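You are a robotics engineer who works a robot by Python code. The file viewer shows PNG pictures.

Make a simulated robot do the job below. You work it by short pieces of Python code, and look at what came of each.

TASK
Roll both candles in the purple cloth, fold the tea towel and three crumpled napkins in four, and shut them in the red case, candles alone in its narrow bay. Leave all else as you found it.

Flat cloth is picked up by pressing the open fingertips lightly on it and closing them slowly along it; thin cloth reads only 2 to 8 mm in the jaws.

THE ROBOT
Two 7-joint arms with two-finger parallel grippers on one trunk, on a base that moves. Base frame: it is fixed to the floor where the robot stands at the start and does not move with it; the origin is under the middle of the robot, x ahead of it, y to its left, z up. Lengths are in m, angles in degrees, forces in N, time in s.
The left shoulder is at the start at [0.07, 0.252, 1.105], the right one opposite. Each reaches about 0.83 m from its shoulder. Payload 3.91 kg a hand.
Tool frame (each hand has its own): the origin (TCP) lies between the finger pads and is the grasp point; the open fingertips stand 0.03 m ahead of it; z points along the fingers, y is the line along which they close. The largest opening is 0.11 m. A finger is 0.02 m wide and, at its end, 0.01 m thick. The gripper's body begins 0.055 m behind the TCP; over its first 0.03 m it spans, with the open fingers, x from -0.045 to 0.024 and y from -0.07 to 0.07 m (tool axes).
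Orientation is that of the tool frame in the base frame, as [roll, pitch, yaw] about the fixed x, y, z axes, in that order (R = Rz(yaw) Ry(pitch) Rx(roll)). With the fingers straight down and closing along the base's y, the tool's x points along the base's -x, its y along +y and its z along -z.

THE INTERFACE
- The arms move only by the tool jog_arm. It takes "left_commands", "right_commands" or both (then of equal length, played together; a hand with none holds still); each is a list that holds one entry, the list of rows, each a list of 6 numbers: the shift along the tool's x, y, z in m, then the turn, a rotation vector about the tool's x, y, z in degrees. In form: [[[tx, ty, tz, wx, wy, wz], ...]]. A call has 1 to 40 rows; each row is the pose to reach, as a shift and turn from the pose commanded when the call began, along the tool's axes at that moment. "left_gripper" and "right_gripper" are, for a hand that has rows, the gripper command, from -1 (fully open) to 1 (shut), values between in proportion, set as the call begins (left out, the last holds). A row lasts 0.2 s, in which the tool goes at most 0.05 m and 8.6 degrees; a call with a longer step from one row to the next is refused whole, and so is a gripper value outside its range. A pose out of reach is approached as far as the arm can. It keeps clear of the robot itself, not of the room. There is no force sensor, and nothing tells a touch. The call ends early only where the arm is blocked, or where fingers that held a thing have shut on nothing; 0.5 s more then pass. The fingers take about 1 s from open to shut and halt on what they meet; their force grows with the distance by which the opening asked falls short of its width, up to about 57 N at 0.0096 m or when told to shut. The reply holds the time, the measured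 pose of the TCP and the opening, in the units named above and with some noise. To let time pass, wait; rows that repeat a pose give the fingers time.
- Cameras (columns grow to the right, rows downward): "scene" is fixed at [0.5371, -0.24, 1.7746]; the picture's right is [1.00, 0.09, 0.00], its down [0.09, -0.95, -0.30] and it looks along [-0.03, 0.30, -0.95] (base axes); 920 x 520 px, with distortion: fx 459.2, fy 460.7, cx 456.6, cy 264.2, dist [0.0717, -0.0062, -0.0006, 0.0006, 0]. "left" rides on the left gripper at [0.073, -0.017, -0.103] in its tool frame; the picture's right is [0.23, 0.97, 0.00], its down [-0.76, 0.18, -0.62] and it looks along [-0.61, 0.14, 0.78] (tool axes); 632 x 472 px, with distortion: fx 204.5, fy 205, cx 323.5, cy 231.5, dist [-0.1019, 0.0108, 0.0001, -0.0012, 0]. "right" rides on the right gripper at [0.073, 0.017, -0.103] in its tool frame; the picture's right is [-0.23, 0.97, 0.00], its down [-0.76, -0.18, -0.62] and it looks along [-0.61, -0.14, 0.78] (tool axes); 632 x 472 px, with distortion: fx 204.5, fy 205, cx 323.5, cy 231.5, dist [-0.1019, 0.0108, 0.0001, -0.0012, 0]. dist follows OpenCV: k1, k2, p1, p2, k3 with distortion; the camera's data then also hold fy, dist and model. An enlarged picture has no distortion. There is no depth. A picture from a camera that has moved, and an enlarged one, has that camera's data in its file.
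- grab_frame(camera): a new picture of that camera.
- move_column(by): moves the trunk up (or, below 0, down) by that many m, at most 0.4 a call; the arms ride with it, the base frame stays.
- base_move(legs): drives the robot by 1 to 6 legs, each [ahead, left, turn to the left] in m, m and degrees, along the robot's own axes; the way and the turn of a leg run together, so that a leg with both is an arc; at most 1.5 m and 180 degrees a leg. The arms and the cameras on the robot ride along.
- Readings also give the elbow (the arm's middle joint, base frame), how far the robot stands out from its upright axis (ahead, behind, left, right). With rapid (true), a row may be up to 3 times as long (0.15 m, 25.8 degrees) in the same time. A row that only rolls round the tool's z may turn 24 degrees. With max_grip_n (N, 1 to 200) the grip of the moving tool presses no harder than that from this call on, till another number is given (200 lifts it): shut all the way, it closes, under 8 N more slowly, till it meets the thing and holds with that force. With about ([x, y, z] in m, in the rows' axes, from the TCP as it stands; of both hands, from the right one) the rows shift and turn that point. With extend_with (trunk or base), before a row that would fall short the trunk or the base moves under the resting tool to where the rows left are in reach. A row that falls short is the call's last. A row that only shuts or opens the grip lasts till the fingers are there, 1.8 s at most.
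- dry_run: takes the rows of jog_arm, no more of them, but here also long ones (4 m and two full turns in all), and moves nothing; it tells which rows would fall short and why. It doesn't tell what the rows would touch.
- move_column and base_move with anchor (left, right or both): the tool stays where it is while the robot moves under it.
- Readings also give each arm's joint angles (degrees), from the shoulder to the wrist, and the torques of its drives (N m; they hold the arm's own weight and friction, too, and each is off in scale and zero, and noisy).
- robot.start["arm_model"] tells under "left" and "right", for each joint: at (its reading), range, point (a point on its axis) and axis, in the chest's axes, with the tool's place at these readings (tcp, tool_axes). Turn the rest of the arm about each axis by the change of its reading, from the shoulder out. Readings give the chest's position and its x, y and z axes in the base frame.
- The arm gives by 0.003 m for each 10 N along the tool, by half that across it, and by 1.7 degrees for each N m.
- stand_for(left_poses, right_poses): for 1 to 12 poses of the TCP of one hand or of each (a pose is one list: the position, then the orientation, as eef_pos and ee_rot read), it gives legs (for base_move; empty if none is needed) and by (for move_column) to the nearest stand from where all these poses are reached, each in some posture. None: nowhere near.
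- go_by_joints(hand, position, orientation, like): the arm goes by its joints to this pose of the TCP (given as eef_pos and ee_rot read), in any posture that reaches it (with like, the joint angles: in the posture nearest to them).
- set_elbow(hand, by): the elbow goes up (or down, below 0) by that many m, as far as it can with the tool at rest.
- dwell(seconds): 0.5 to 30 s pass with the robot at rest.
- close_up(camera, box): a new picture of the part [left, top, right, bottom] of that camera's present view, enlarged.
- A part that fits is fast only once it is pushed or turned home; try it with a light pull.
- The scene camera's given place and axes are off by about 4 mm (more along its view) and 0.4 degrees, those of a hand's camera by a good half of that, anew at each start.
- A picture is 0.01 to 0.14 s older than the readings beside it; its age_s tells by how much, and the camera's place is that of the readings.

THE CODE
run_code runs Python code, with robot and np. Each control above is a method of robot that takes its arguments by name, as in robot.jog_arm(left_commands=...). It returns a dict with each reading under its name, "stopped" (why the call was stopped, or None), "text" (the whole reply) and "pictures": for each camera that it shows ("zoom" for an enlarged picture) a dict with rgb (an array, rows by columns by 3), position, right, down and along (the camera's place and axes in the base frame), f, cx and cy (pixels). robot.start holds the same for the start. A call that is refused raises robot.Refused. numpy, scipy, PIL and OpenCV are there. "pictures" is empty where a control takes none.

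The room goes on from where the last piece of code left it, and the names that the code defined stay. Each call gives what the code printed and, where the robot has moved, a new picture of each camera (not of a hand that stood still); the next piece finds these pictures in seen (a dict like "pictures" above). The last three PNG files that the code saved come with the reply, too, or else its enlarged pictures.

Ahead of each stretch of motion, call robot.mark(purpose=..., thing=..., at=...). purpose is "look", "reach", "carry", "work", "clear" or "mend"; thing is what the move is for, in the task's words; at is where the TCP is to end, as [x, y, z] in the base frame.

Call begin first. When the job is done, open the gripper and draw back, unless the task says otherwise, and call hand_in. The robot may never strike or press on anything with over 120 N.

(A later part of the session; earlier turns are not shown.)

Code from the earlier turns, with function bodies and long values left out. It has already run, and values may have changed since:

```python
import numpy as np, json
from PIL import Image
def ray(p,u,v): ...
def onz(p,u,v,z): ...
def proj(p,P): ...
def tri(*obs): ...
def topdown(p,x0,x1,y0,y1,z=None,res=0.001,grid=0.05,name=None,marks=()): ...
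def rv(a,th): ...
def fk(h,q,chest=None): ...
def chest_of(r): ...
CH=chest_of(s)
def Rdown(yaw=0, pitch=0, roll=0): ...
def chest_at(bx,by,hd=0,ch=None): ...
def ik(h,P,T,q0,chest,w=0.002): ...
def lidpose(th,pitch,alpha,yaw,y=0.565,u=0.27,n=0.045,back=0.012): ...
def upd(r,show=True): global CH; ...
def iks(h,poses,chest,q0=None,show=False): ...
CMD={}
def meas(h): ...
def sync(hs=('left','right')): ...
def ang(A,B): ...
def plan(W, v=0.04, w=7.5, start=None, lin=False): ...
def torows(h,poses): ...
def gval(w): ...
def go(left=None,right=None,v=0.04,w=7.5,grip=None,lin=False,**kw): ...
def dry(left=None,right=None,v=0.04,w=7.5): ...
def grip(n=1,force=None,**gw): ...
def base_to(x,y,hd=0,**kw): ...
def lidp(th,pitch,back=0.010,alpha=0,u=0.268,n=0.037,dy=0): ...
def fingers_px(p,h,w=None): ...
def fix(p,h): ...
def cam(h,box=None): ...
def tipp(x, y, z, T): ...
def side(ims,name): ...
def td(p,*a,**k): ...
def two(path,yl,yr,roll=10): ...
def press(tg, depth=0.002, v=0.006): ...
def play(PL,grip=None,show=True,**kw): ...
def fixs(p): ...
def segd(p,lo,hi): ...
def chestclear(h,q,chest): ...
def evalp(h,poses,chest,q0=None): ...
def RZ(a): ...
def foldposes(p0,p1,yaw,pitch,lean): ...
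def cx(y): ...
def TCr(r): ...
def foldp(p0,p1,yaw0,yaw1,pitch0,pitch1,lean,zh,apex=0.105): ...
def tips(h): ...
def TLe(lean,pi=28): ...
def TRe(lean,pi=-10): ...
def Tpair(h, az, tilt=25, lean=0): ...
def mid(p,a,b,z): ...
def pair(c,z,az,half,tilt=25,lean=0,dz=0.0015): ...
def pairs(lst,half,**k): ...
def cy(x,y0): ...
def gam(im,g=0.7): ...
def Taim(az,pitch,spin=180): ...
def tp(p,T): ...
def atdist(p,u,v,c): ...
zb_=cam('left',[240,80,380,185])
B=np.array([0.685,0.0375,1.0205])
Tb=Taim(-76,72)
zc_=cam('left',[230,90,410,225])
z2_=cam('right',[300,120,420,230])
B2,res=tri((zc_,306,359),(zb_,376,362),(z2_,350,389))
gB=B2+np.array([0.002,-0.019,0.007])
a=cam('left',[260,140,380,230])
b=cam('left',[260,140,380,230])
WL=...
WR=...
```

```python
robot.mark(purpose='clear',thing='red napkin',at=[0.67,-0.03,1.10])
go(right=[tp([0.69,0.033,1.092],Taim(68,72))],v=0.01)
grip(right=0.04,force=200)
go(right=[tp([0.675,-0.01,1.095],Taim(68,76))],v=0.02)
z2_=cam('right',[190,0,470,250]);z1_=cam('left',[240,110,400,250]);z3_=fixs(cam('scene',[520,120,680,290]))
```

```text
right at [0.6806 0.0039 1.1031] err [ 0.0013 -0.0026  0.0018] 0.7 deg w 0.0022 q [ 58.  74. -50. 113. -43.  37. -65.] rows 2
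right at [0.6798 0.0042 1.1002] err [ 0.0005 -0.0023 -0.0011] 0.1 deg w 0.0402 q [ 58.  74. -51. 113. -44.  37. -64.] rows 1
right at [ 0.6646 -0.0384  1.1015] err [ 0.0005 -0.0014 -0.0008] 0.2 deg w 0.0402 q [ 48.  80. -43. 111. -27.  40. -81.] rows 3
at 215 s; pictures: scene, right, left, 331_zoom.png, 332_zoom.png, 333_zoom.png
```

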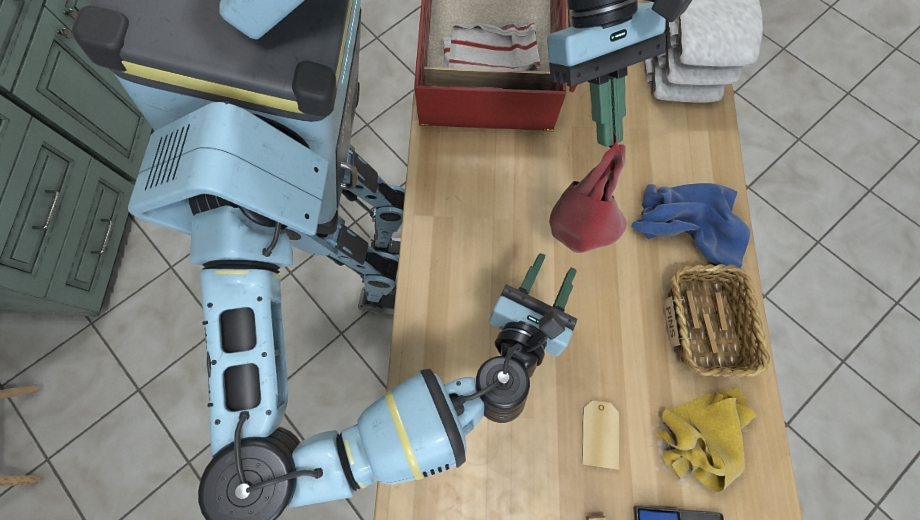

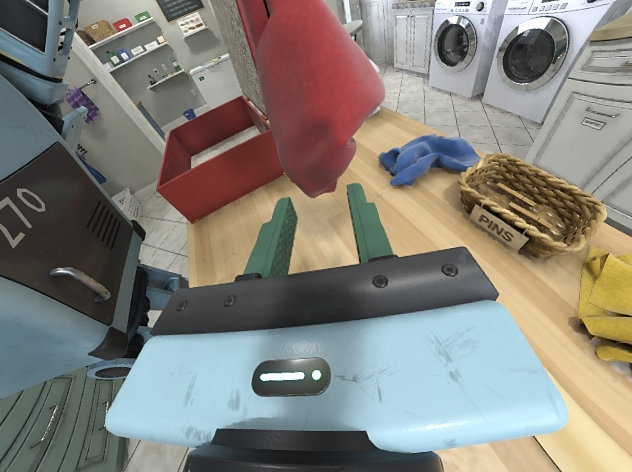

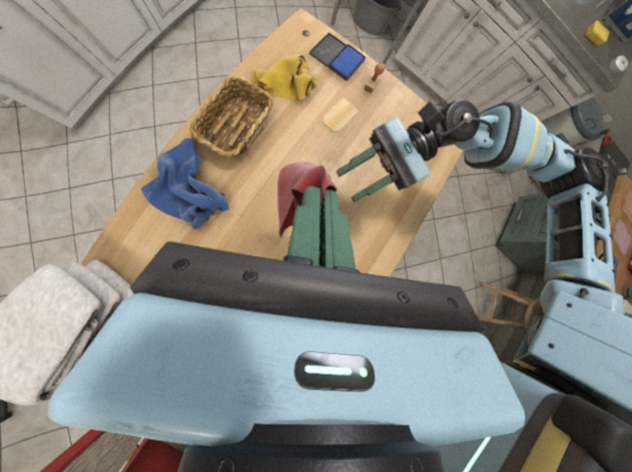

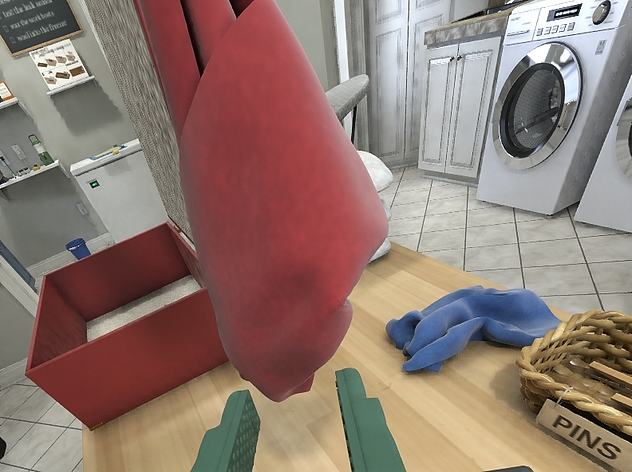

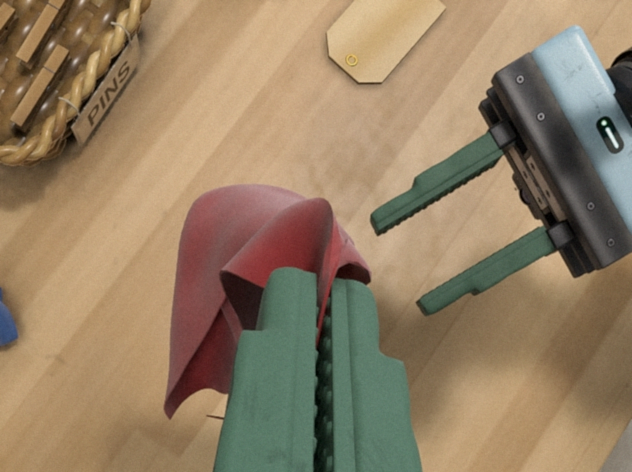

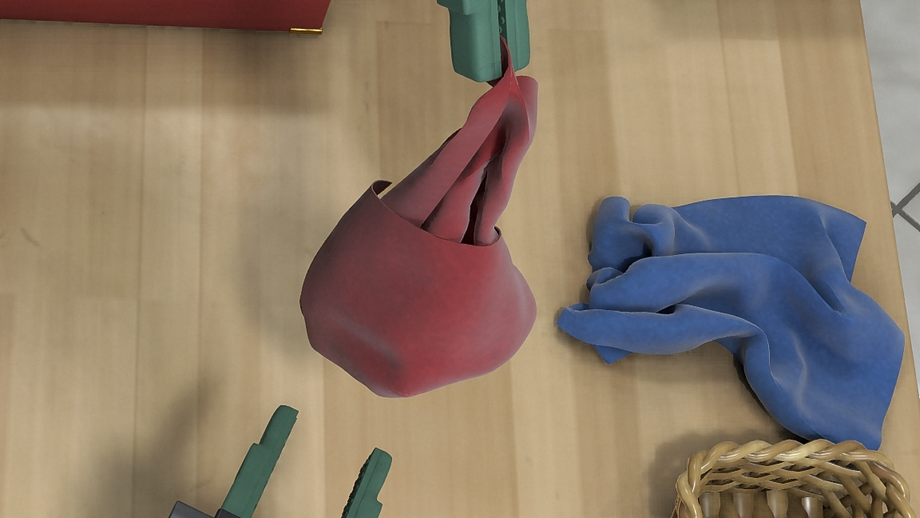

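```python
robot.mark(purpose='work',thing='red napkin',at=list(CMD['left'][0]))
P0,T0=CMD['left'];p1=P0+[0,-0.02,-0.06];p2=P0+[0,0.08,0.04]
PL={'left':[(p,T0) for p in(p1,p2,p2,p1,p1,p2,p2,P0+[0,0.03,0.02],P0+[0,0.03,0.02])]}
print(robot.dry_run(left_commands=[torows('left',PL['left'])])['text'])
play(PL,rapid=True)
z2_=cam('right',[190,0,470,250]);z1_=cam('left',[240,110,400,250]);z3_=fixs(cam('scene',[520,100,680,280]))
```

```text
every row is in reach
left at [0.6913 0.1367 1.3267] err [ 0.0007 -0.001  -0.0006] 0.2 deg w 0.0016 q [136.  11. -91.  84. -69.  58.  15.] rows 9
at 221 s; pictures: scene, left, 337_zoom.png, 338_zoom.png, 339_zoom.png
```

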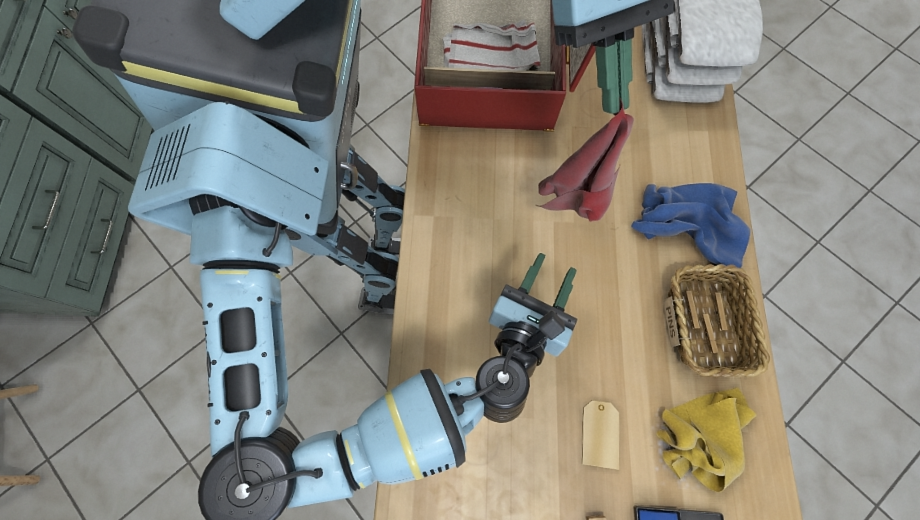

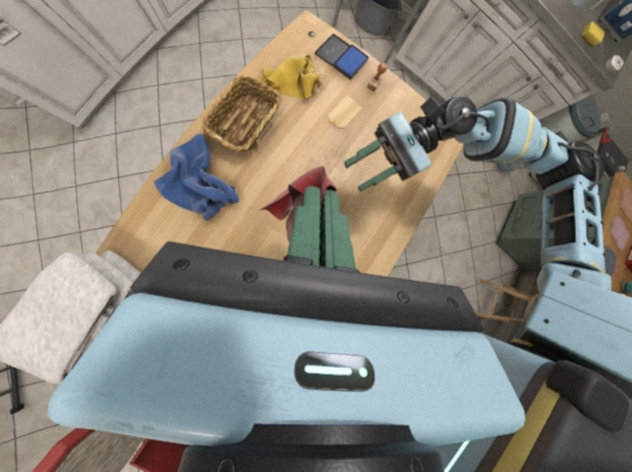

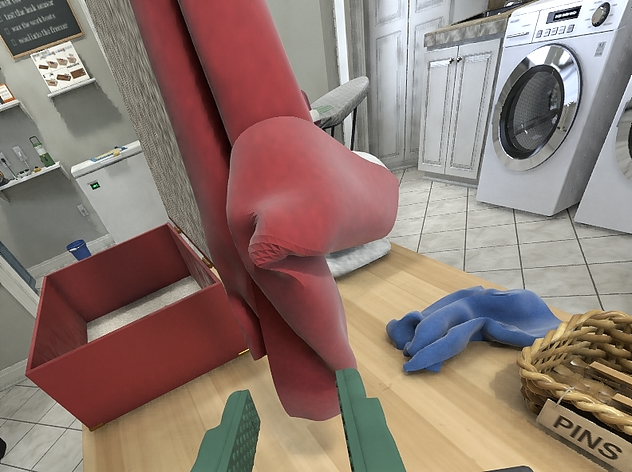

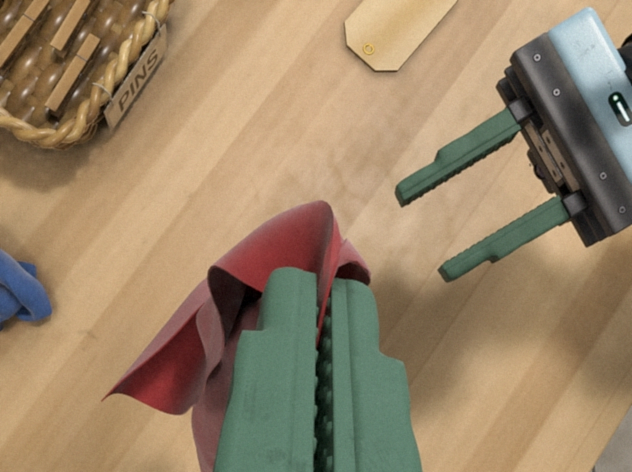

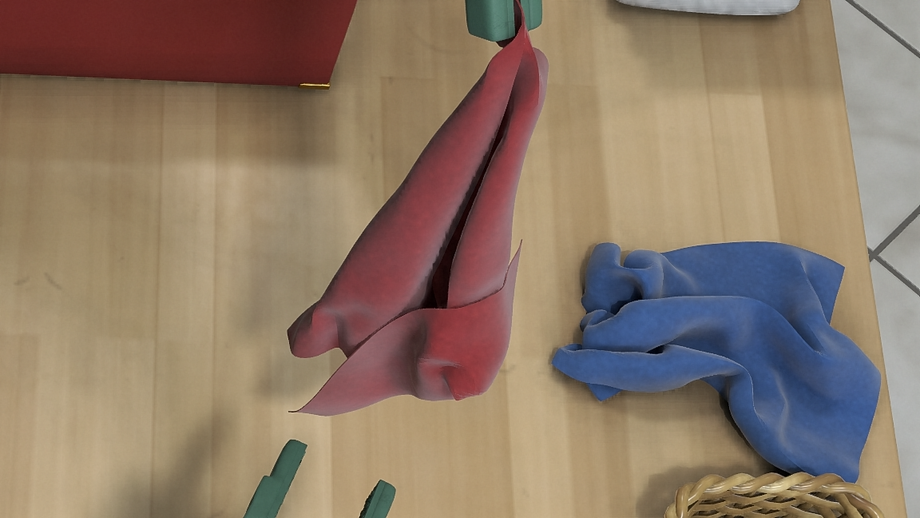

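```python
print('B tips',tips('left'))
print('up tip',tri((z3_,521,241),(z1_,102,400)))
print('crumpled',tri((z3_,460,398),(z2_,258,268)))
print('left lobe',tri((z3_,292,350),(z2_,255,360)))
def epi(pa,u,v,pb,zs):
    o,d=ray(pa,u,v);P=[o+d*(z-o[2])/d[2] for z in zs];return [(p.round(3).tolist(),uv.round().tolist()) for p,uv in zip(P,proj(pb,P))]
for e in epi(z3_,290,411,z2_,[0.92,0.96,1.0,1.04,1.08]):print(e)
za_=cam('right',[240,30,390,200]);zb_=fixs(cam('scene',[530,170,630,230]))
Image.fromarray(gam(za_['rgb'],0.8)).resize((1100,821),Image.LANCZOS).save('a.png');Image.fromarray(gam(zb_['rgb'],0.8)).save('b.png')
```

```text
B tips [0.7007 0.119  1.3044]
up tip (array([0.7868, 0.1766, 1.0247]), [0.0127, 0.0127])
crumpled (array([0.7041, 0.0169, 1.147 ]), [0.0207, 0.0207])
left lobe (array([0.6637, 0.0706, 1.0655]), [0.0098, 0.0098])
([0.677, 0.088, 0.92], [296.0, 456.0])
([0.671, 0.073, 0.96], [288.0, 447.0])
([0.664, 0.058, 1.0], [277.0, 435.0])
([0.658, 0.042, 1.04], [261.0, 419.0])
([0.652, 0.027, 1.08], [239.0, 395.0])
at 225 s; pictures: a.png, b.png
```

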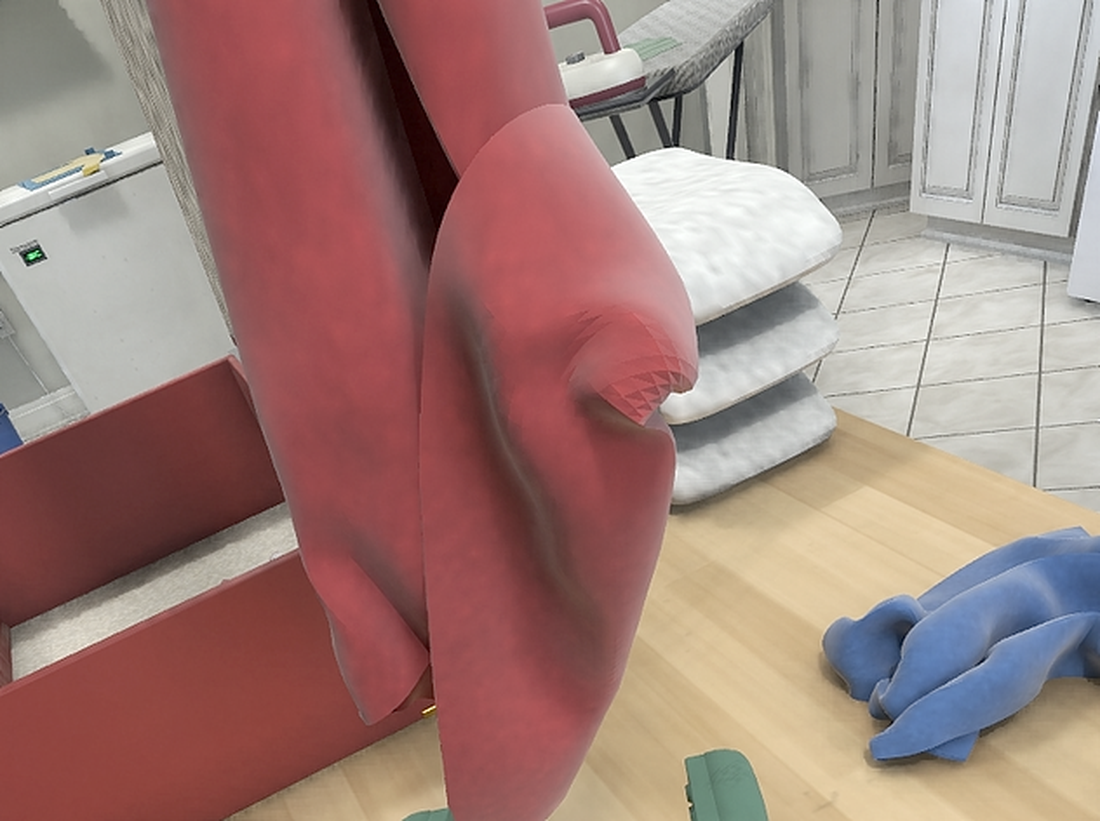

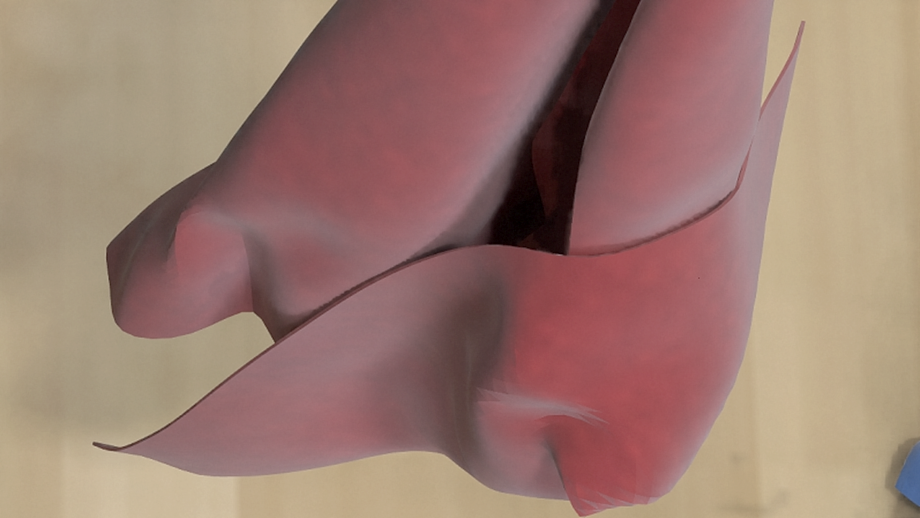

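```python
upd(robot.dwell(seconds=3),False)
z2_=cam('right',[200,0,440,230]);z1_=cam('left',[240,140,380,250]);z3_=fixs(cam('scene',[520,100,680,240]))
z2b=cam('right',[200,0,440,230]);print(np.abs(z2b['rgb'].astype(int)-z2_['rgb']).mean())
for n,z in(('a',z2_),('b',z1_),('c',z3_)):Image.fromarray(gam(z['rgb'],0.8)).save(n+'.png')
```

```text
12.310946774654939
at 228 s; pictures: scene, a.png, b.png, c.png
```

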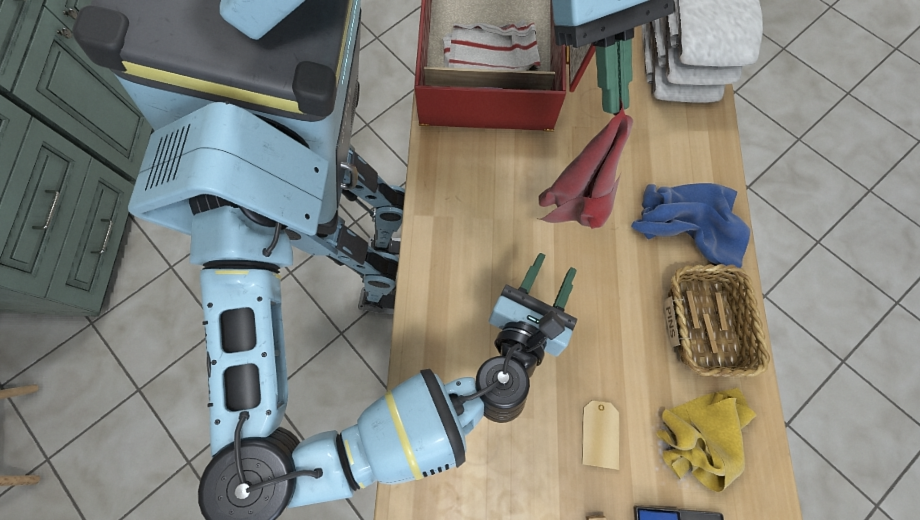

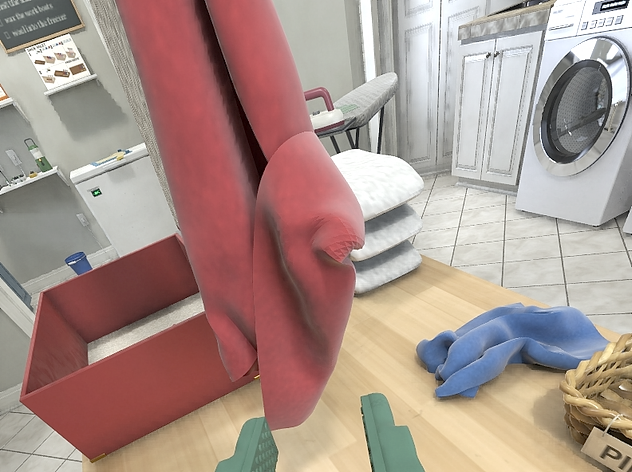

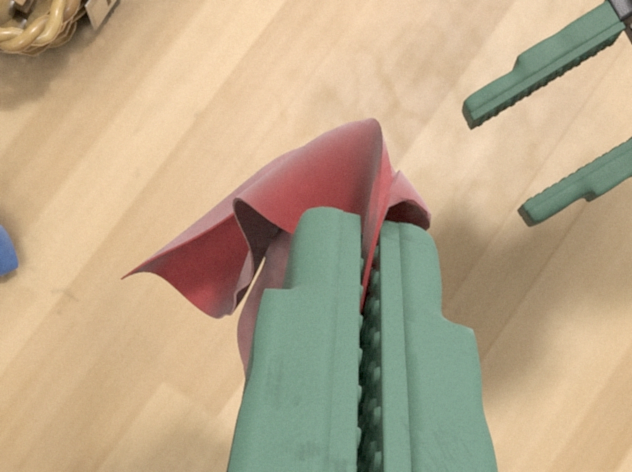

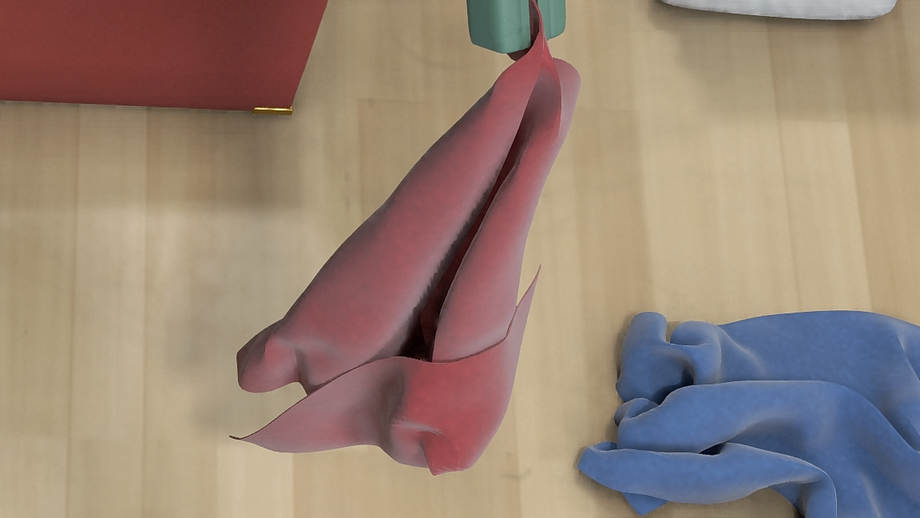

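```python
def redmask(im):
    f=im.astype(float);return (f[...,0]>1.25*f[...,1])&(f[...,2]>0.9*f[...,1])
import time
for k in range(10):
    r=robot.grab_frame(camera='scene');im=r['pictures']['scene']['rgb'][140:240,530:640];m=redmask(im)
    ys,xs=np.nonzero(m);print(r['clock'],round(xs.mean(),2),round(ys.mean(),2),xs.min(),ys.max())
```

```text
Traceback (most recent call last):
  File "code96", line 7, in <module>
    ys,xs=np.nonzero(m);print(r['clock'],round(xs.mean(),2),round(ys.mean(),2),xs.min(),ys.max())
                              ~^^^^^^^^^
KeyError: 'clock'
at 228 s; pictures: none, as the robot has not moved
```

```python
for k in range(10):
    r=robot.grab_frame(camera='scene');im=r['pictures']['scene']['rgb'][140:240,530:640];m=redmask(im)
    ys,xs=np.nonzero(m);print(round(xs.mean(),2),round(ys.mean(),2),xs.min(),ys.max())
print(r['text'])
```

```text
56.25 45.62 10 87
56.33 45.59 10 87
56.25 45.62 10 87
56.23 45.63 10 87
56.25 45.64 10 87
56.26 45.57 10 87
56.26 45.56 10 87
56.23 45.63 10 87
56.25 45.64 10 87
56.26 45.63 10 87
taken
at 228 s; pictures: none, as the robot has not moved
```

```python
print('C',tri((z3_,540,267),(z1_,121,279)),'D',tri((z3_,230,437),(z2_,270,429)))
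WL=[tp([0.70,0.13,1.295],Taim(-55,36,105)),tp([0.70,0.14,1.285],Taim(-50,32,25))]
WR=[tp([0.665,-0.05,1.085],Taim(72,74)),tp([0.66,-0.085,1.07],Taim(78,72))]
print(evalp('left',WL,CH),evalp('right',WR,CH))
robot.mark(purpose='work',thing='red napkin',at=list(WL[-1][0]))
if dry(left=WL,right=WR): go(left=WL,right=WR,v=0.03,w=7.5,grip={'right':0.036})
z2_=cam('right',[200,0,440,230]);z1_=cam('left',[200,100,440,280]);z3_=fixs(cam('scene',[500,90,680,250]))
for n,z in(('a',z2_),('b',z1_),('c',z3_)):Image.fromarray(gam(z['rgb'],0.8)).save(n+'.png')
```

```text
C (array([0.7669, 0.1373, 1.1273]), [0.0018, 0.0018]) D (array([0.6584, 0.1023, 1.0063]), [0.0024, 0.0024])
(np.float64(0.0), np.float64(0.057), 81, 82, 7, 73) (np.float64(0.0), np.float64(0.225), 95, 104, 79, 64)
dry 20 rows: every row is in reach
left at [0.6903 0.1518 1.3103] err [ 0.0005 -0.0004 -0.0001] 0.3 deg w 0.0016 q [ 131.    7.  -83.   82.  -79.   75. -126.] rows 20
right at [ 0.6547 -0.1143  1.0775] err [ 0.0006 -0.0014 -0.0018] 0.4 deg w 0.0362 q [ 47.  79. -42.  95. -26.  65. -89.] rows 20
at 234 s; pictures: scene, right, left, a.png, b.png, c.png
```

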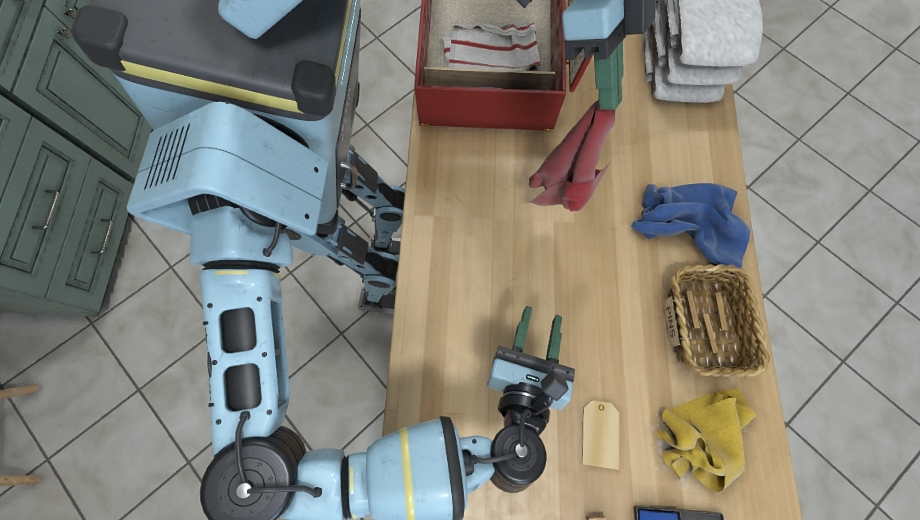

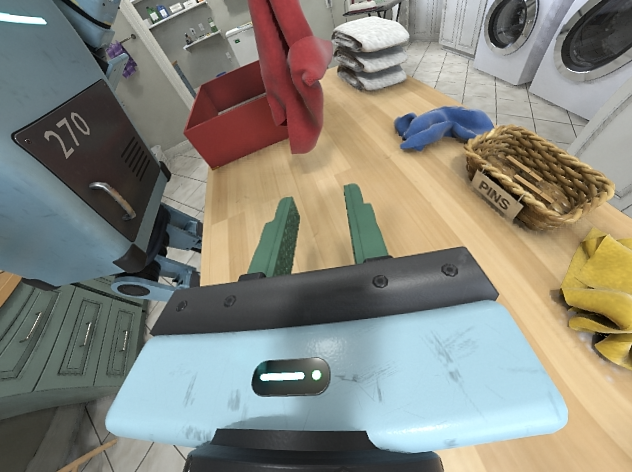

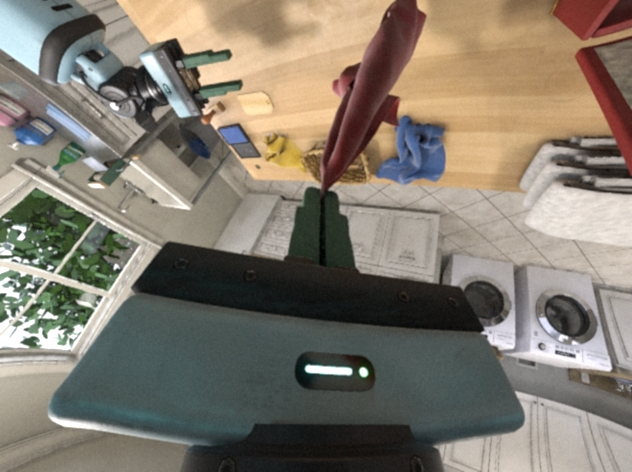

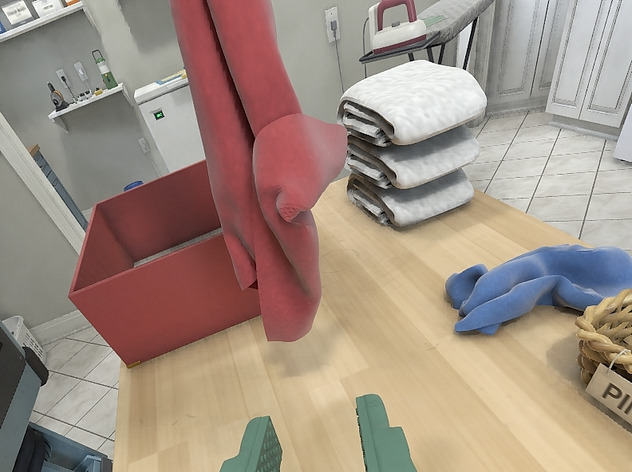

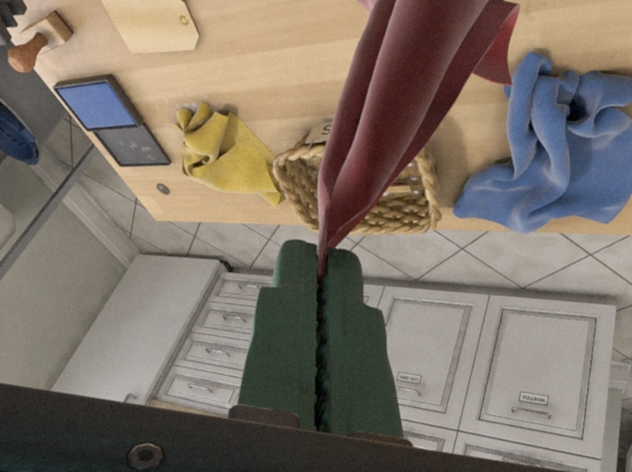

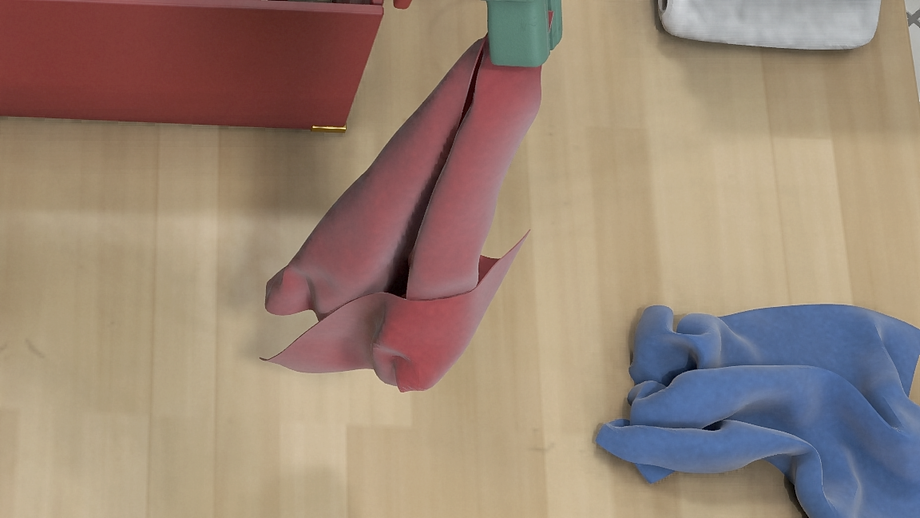

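```python
for az,sp,pi,p in((-110,-5,25,[0.64,0.12,1.27]),(-120,-15,22,[0.63,0.12,1.265]),(-100,-30,20,[0.64,0.12,1.265])):
    WL=[tp([0.67,0.13,1.278],Taim((az-50)/2,(32+pi)/2,(25+sp)/2)),tp(p,Taim(az,pi,sp))]
    print(az,sp);iks('left',WL,CH,show=True)
```

```text
-110 -5
    [0.668 0.144 1.304] e 0.002 a 1 [ 111.    0.  -56.   77.  -89.   96. -170.] elbow [0.57 0.48 1.3 ]
    [0.644 0.132 1.297] e 0.062 a 30 [ 107.   -1.  -53.   94.  -90.   99. -170.] elbow [0.58 0.47 1.27]
-120 -15
    [0.669 0.144 1.305] e 0.017 a 8 [ 111.    1.  -56.   81.  -90.   96. -170.] elbow [0.57 0.48 1.29]
    [0.636 0.13  1.293] e 0.086 a 44 [ 111.    2.  -59.  103.  -90.   93. -170.] elbow [0.57 0.49 1.29]
-100 -30
    [0.667 0.143 1.305] e 0.011 a 5 [ 114.    1.  -60.   81.  -90.   95. -170.] elbow [0.57 0.48 1.31]
    [0.642 0.13  1.293] e 0.005 a 2 [ 167.  -17. -145.   71. -162.  -68.  -98.] elbow [0.41 0.39 1.5 ]
at 234 s; pictures: none, as the robot has not moved
```

```python
z2_=cam('right',[250,90,350,165]);z3_=fixs(cam('scene',[515,160,615,220]));z1_=cam('left',[330,0,450,130])
Image.fromarray(gam(z2_['rgb'],0.8)).save('a.png');Image.fromarray(gam(z3_['rgb'],0.8)).save('b.png');Image.fromarray(gam(z1_['rgb'],0.7)).save('c.png')
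```

```text
at 234 s; pictures: a.png, b.png, c.png
```

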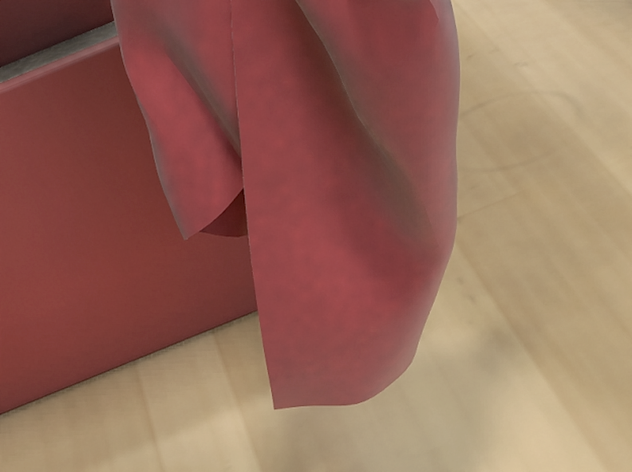

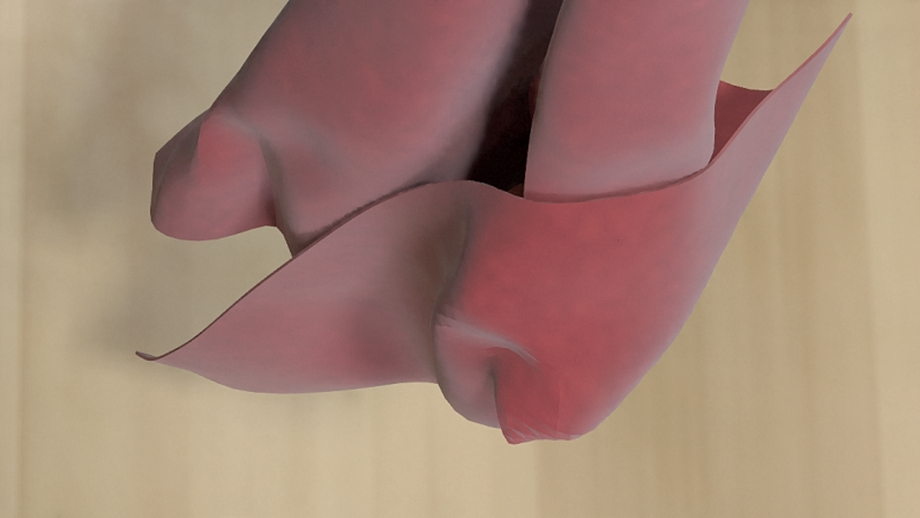

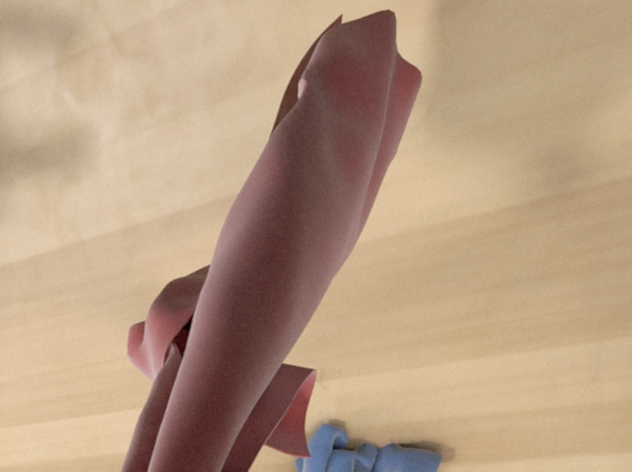

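```python
D,res=tri((z3_,136,353),(z2_,274,408),(z1_,342,15));E,res2=tri((z3_,250,391),(z2_,360,403));print(D,res,E,res2)
D=tri((z3_,136,353),(z2_,274,408))[0]
Td=Taim(30,75)
gD=D+np.array([0.019,0.0,0.007])
WR=[tp([0.625,-0.01,1.04],Taim(52,74)),tp(gD-0.05*Td[:,2],Td)]
iks('right',WR+[tp(gD,Td)],CH,show=True);print(evalp('right',WR+[tp(gD,Td)],CH))
robot.mark(purpose='reach',thing='red napkin',at=list(tp(gD,Td)[0]))
if dry(right=WR+[tp(gD,Td)]): go(right=WR,v=0.03,grip={'right':0.04})
zc_=cam('right',[240,100,400,220]);z3_=fixs(cam('scene',[490,150,620,230]));print(proj(zc_,[D,gD]))
Image.fromarray(gam(zc_['rgb'],0.8)).save('a.png');Image.fromarray(gam(z3_['rgb'],0.8)).save('b.png')
```

```text
[0.6455 0.1574 0.9624] [0.0032, 0.0014, 0.0045] [0.6702 0.1521 0.9564] [0.0011, 0.0011]
    [ 0.607 -0.033  1.048] e 0.000 a 0 [  47.   93.  -62.  129.   17.   13. -129.] elbow [ 0.27 -0.34  1.23]
    [0.595 0.117 0.991] e 0.000 a 0 [  25.   53.  -54.  141.  -21.  -45. -117.] elbow [ 0.31 -0.26  1.02]
    [0.637 0.141 0.978] e 0.000 a 0 [  32.   46.  -56.  132.  -17.  -44. -120.] elbow [ 0.34 -0.23  1.  ]
(np.float64(0.0), np.float64(0.075), 129, 140, 45, 45)
dry 10 rows: every row is in reach
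right at [0.5955 0.1162 0.9897] err [ 0.0002 -0.001  -0.0013] 0.1 deg w 0.0402 q [  30.   55.  -60.  141.  -24.  -46. -112.] rows 10
[[291.9632 375.9519]
 [319.3795 303.0546]]
at 238 s; pictures: scene, right, a.png, b.png
```

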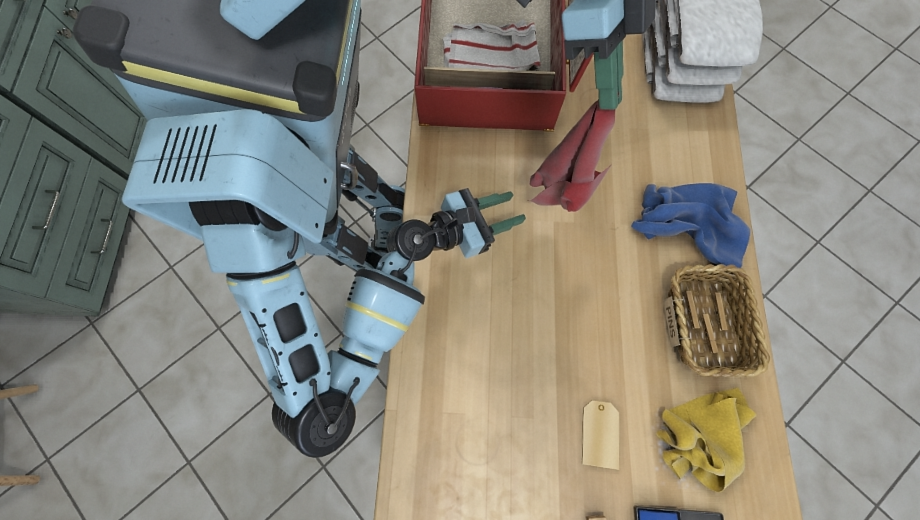

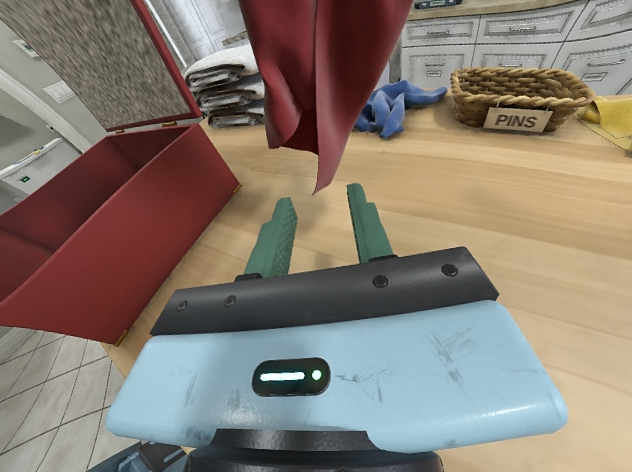

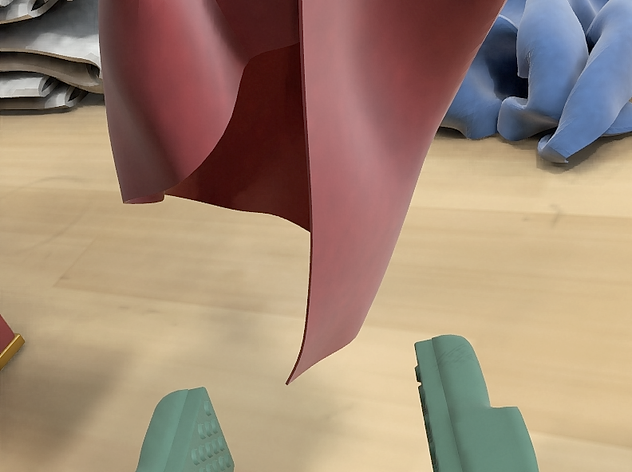

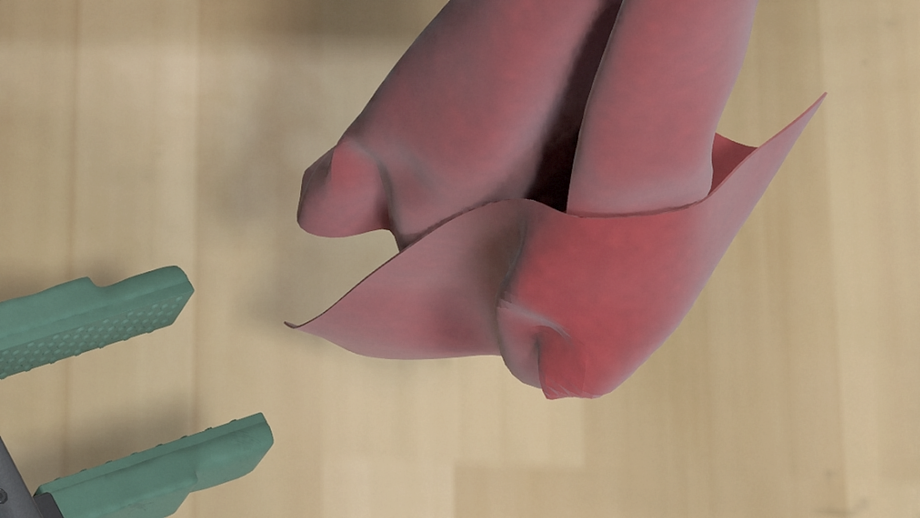

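```python
D,res=tri((zc_,287,385),(z2_,274,408),(z3_,285,323));print(D,res)
gD=D+np.array([0.021,0.003,0.008])
go(right=[tp(gD,Td)],v=0.018)
a=cam('right',[260,140,380,230])
grip(right=0,force=50)
b=cam('right',[260,140,380,230]);side([gam(a['rgb']),gam(b['rgb'])],'a.png')
print(tips('left'),tips('right'),np.linalg.norm(tips('left')-tips('right')))
```

```text
[0.6436 0.1591 0.9605] [0.0012, 0.001, 0.0002]
right at [0.6401 0.1462 0.9751] err [ 0.0006 -0.0014 -0.0011] 0.2 deg w 0.0402 q [  37.   47.  -62.  131.  -20.  -46. -115.] rows 4
right at [0.6397 0.1465 0.9752] err [ 0.0002 -0.0011 -0.001 ] 0.2 deg w 0.0016 q [  37.   47.  -62.  132.  -20.  -46. -115.] rows 1
[0.7005 0.1398 1.2847] [0.6648 0.161  0.9674] 0.3200297025861817
at 242 s; pictures: scene, right, a.png
```

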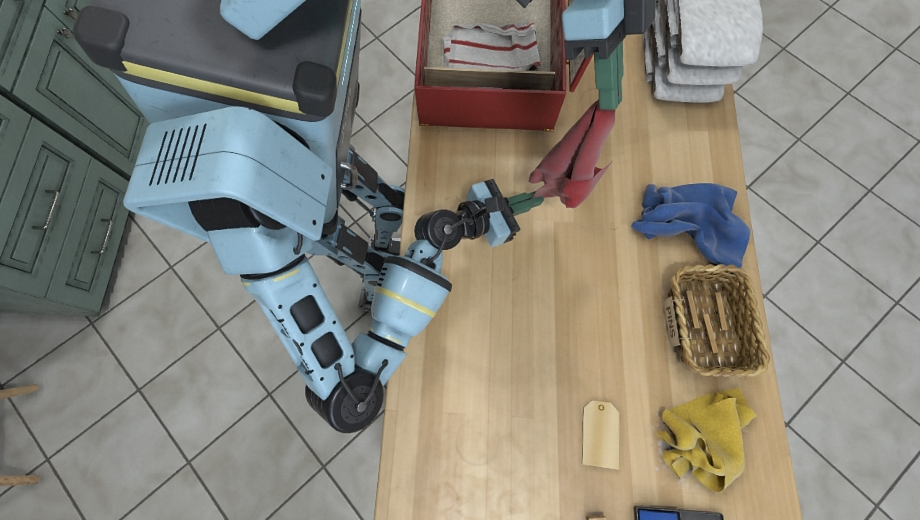

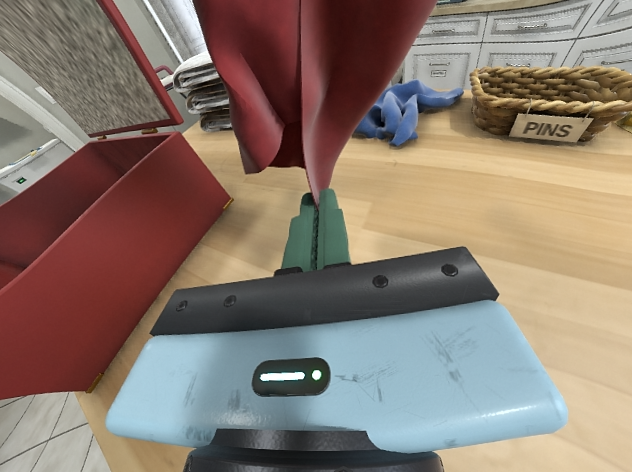

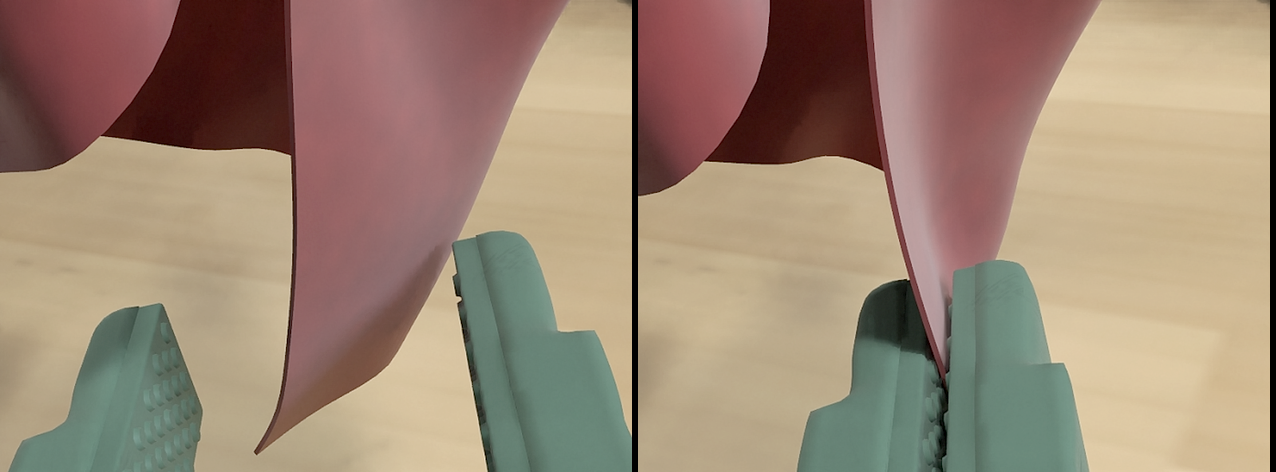

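```python
WL=[tp([0.69,0.18,1.275],Taim(-58,35,45)),tp([0.675,0.23,1.22],Taim(-70,40,80)),tp([0.66,0.245,1.15],Taim(-80,42,115))]
WR=[tp([0.66,0.03,0.995],Taim(50,68)),tp([0.66,-0.06,1.075],Taim(70,55)),tp([0.66,-0.083,1.15],Taim(82,45))]
PL=plan({'left':WL,'right':WR},0.03)
print([round(float(np.linalg.norm(a[0]+0.03*a[1][:,2]-b[0]-0.03*b[1][:,2])),3) for a,b in zip(PL['left'],PL['right'])])
iks('right',WR,CH,show=True)
robot.mark(purpose='work',thing='red napkin',at=list(WR[-1][0]))
if dry(left=WL,right=WR): go(left=WL,right=WR,v=0.03)
z3_=fixs(cam('scene',[450,120,690,340]))
```

```text
[0.318, 0.316, 0.315, 0.316, 0.319, 0.322, 0.323, 0.324, 0.325, 0.324, 0.323, 0.324, 0.326, 0.328]
    [0.642 0.009 1.006] e 0.000 a 0 [  85.   80. -101.  126.   -3.   -1. -108.] elbow [ 0.33 -0.33  1.2 ]
    [ 0.652 -0.083  1.092] e 0.000 a 0 [104.  85. -95. 110. -44.  51. -65.] elbow [ 0.31 -0.33  1.23]
    [ 0.657 -0.104  1.171] e 0.000 a 0 [115.  78. -90. 100. -47.  77. -61.] elbow [ 0.35 -0.32  1.25]
dry 12 rows: every row is in reach
left at [0.6572 0.2639 1.1724] err [ 0.0007 -0.0009  0.0001] 0.1 deg w 0.0016 q [113.  37. -87. 111. -76.  53. -72.] rows 14
right at [ 0.6574 -0.1052  1.1701] err [ 0.0004 -0.0012 -0.0011] 0.2 deg w 0.0016 q [ 137.   77. -117.  100.  -42.   73.  -65.] rows 14
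at 247 s; pictures: scene, right, left, 381_zoom.png
```

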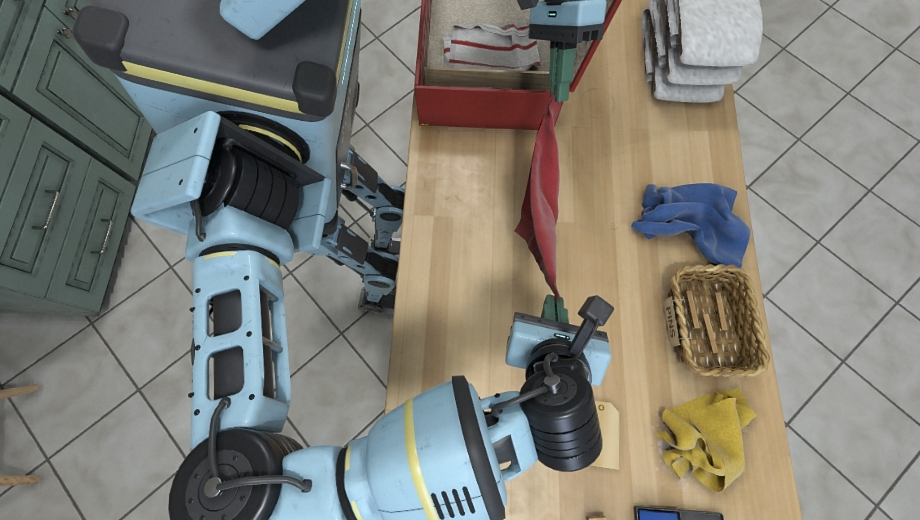

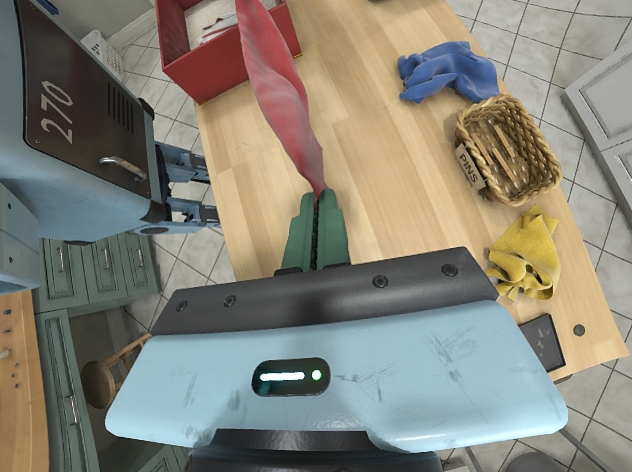

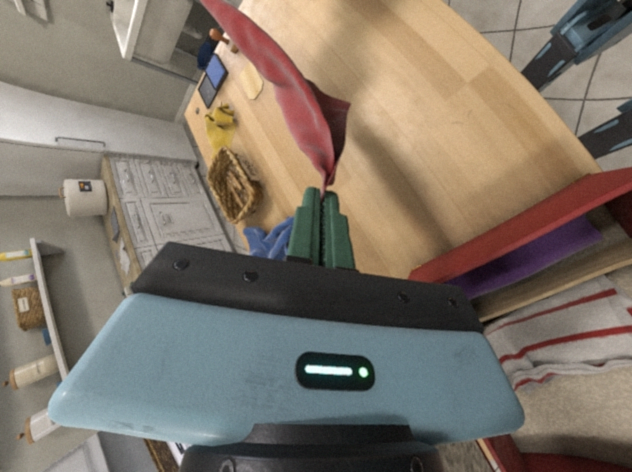

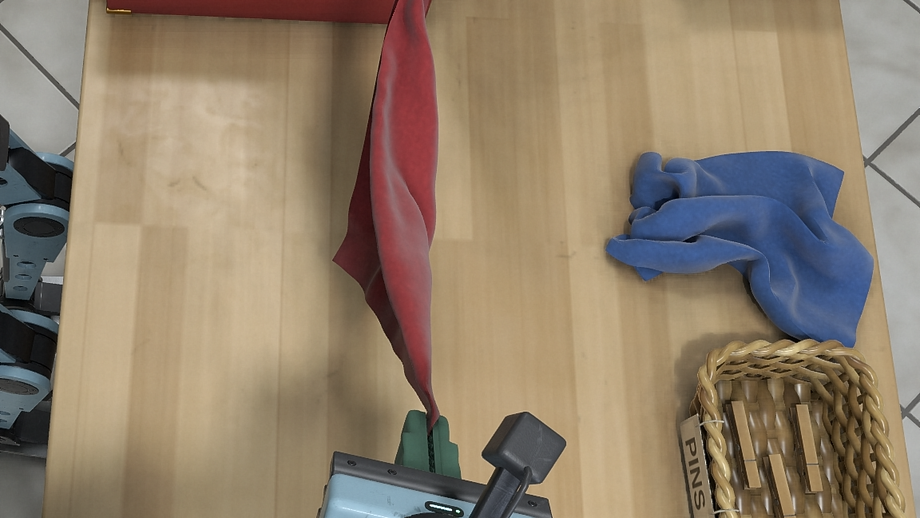

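```python
print(tri((z3_,333,260),(cam('left'),350,102)))
robot.mark(purpose='carry',thing='red napkin',at=[0.70,-0.2,0.94])
base_to(0.19,0.12)
z1_=cam('left',[200,0,440,200]);z2_=cam('right',[200,0,440,200]);z3_=fixs(cam('scene',[440,170,660,400]))
```

```text
(array([0.6227, 0.0879, 0.9742]), [0.002, 0.002])
t 249.2 stopped None base [0.1932, 0.1156, -0.2] chest [0.1988, 0.1181, 1.2386] bow 13.7
  left [0.629, 0.1314, 1.1726] [-140.8, -16.4, -151.3] w 0.0016 q [113.0, 36.7, -87.2, 110.9, -75.5, 53.3, -71.8]
  right [0.6261, -0.2373, 1.1694] [179.8, -45.0, 81.6] w 0.0016 q [137.1, 76.8, -117.2, 99.5, -42.0, 72.6, -65.4]
at 250 s; pictures: scene, right, left, 385_zoom.png, 386_zoom.png, 387_zoom.png
```

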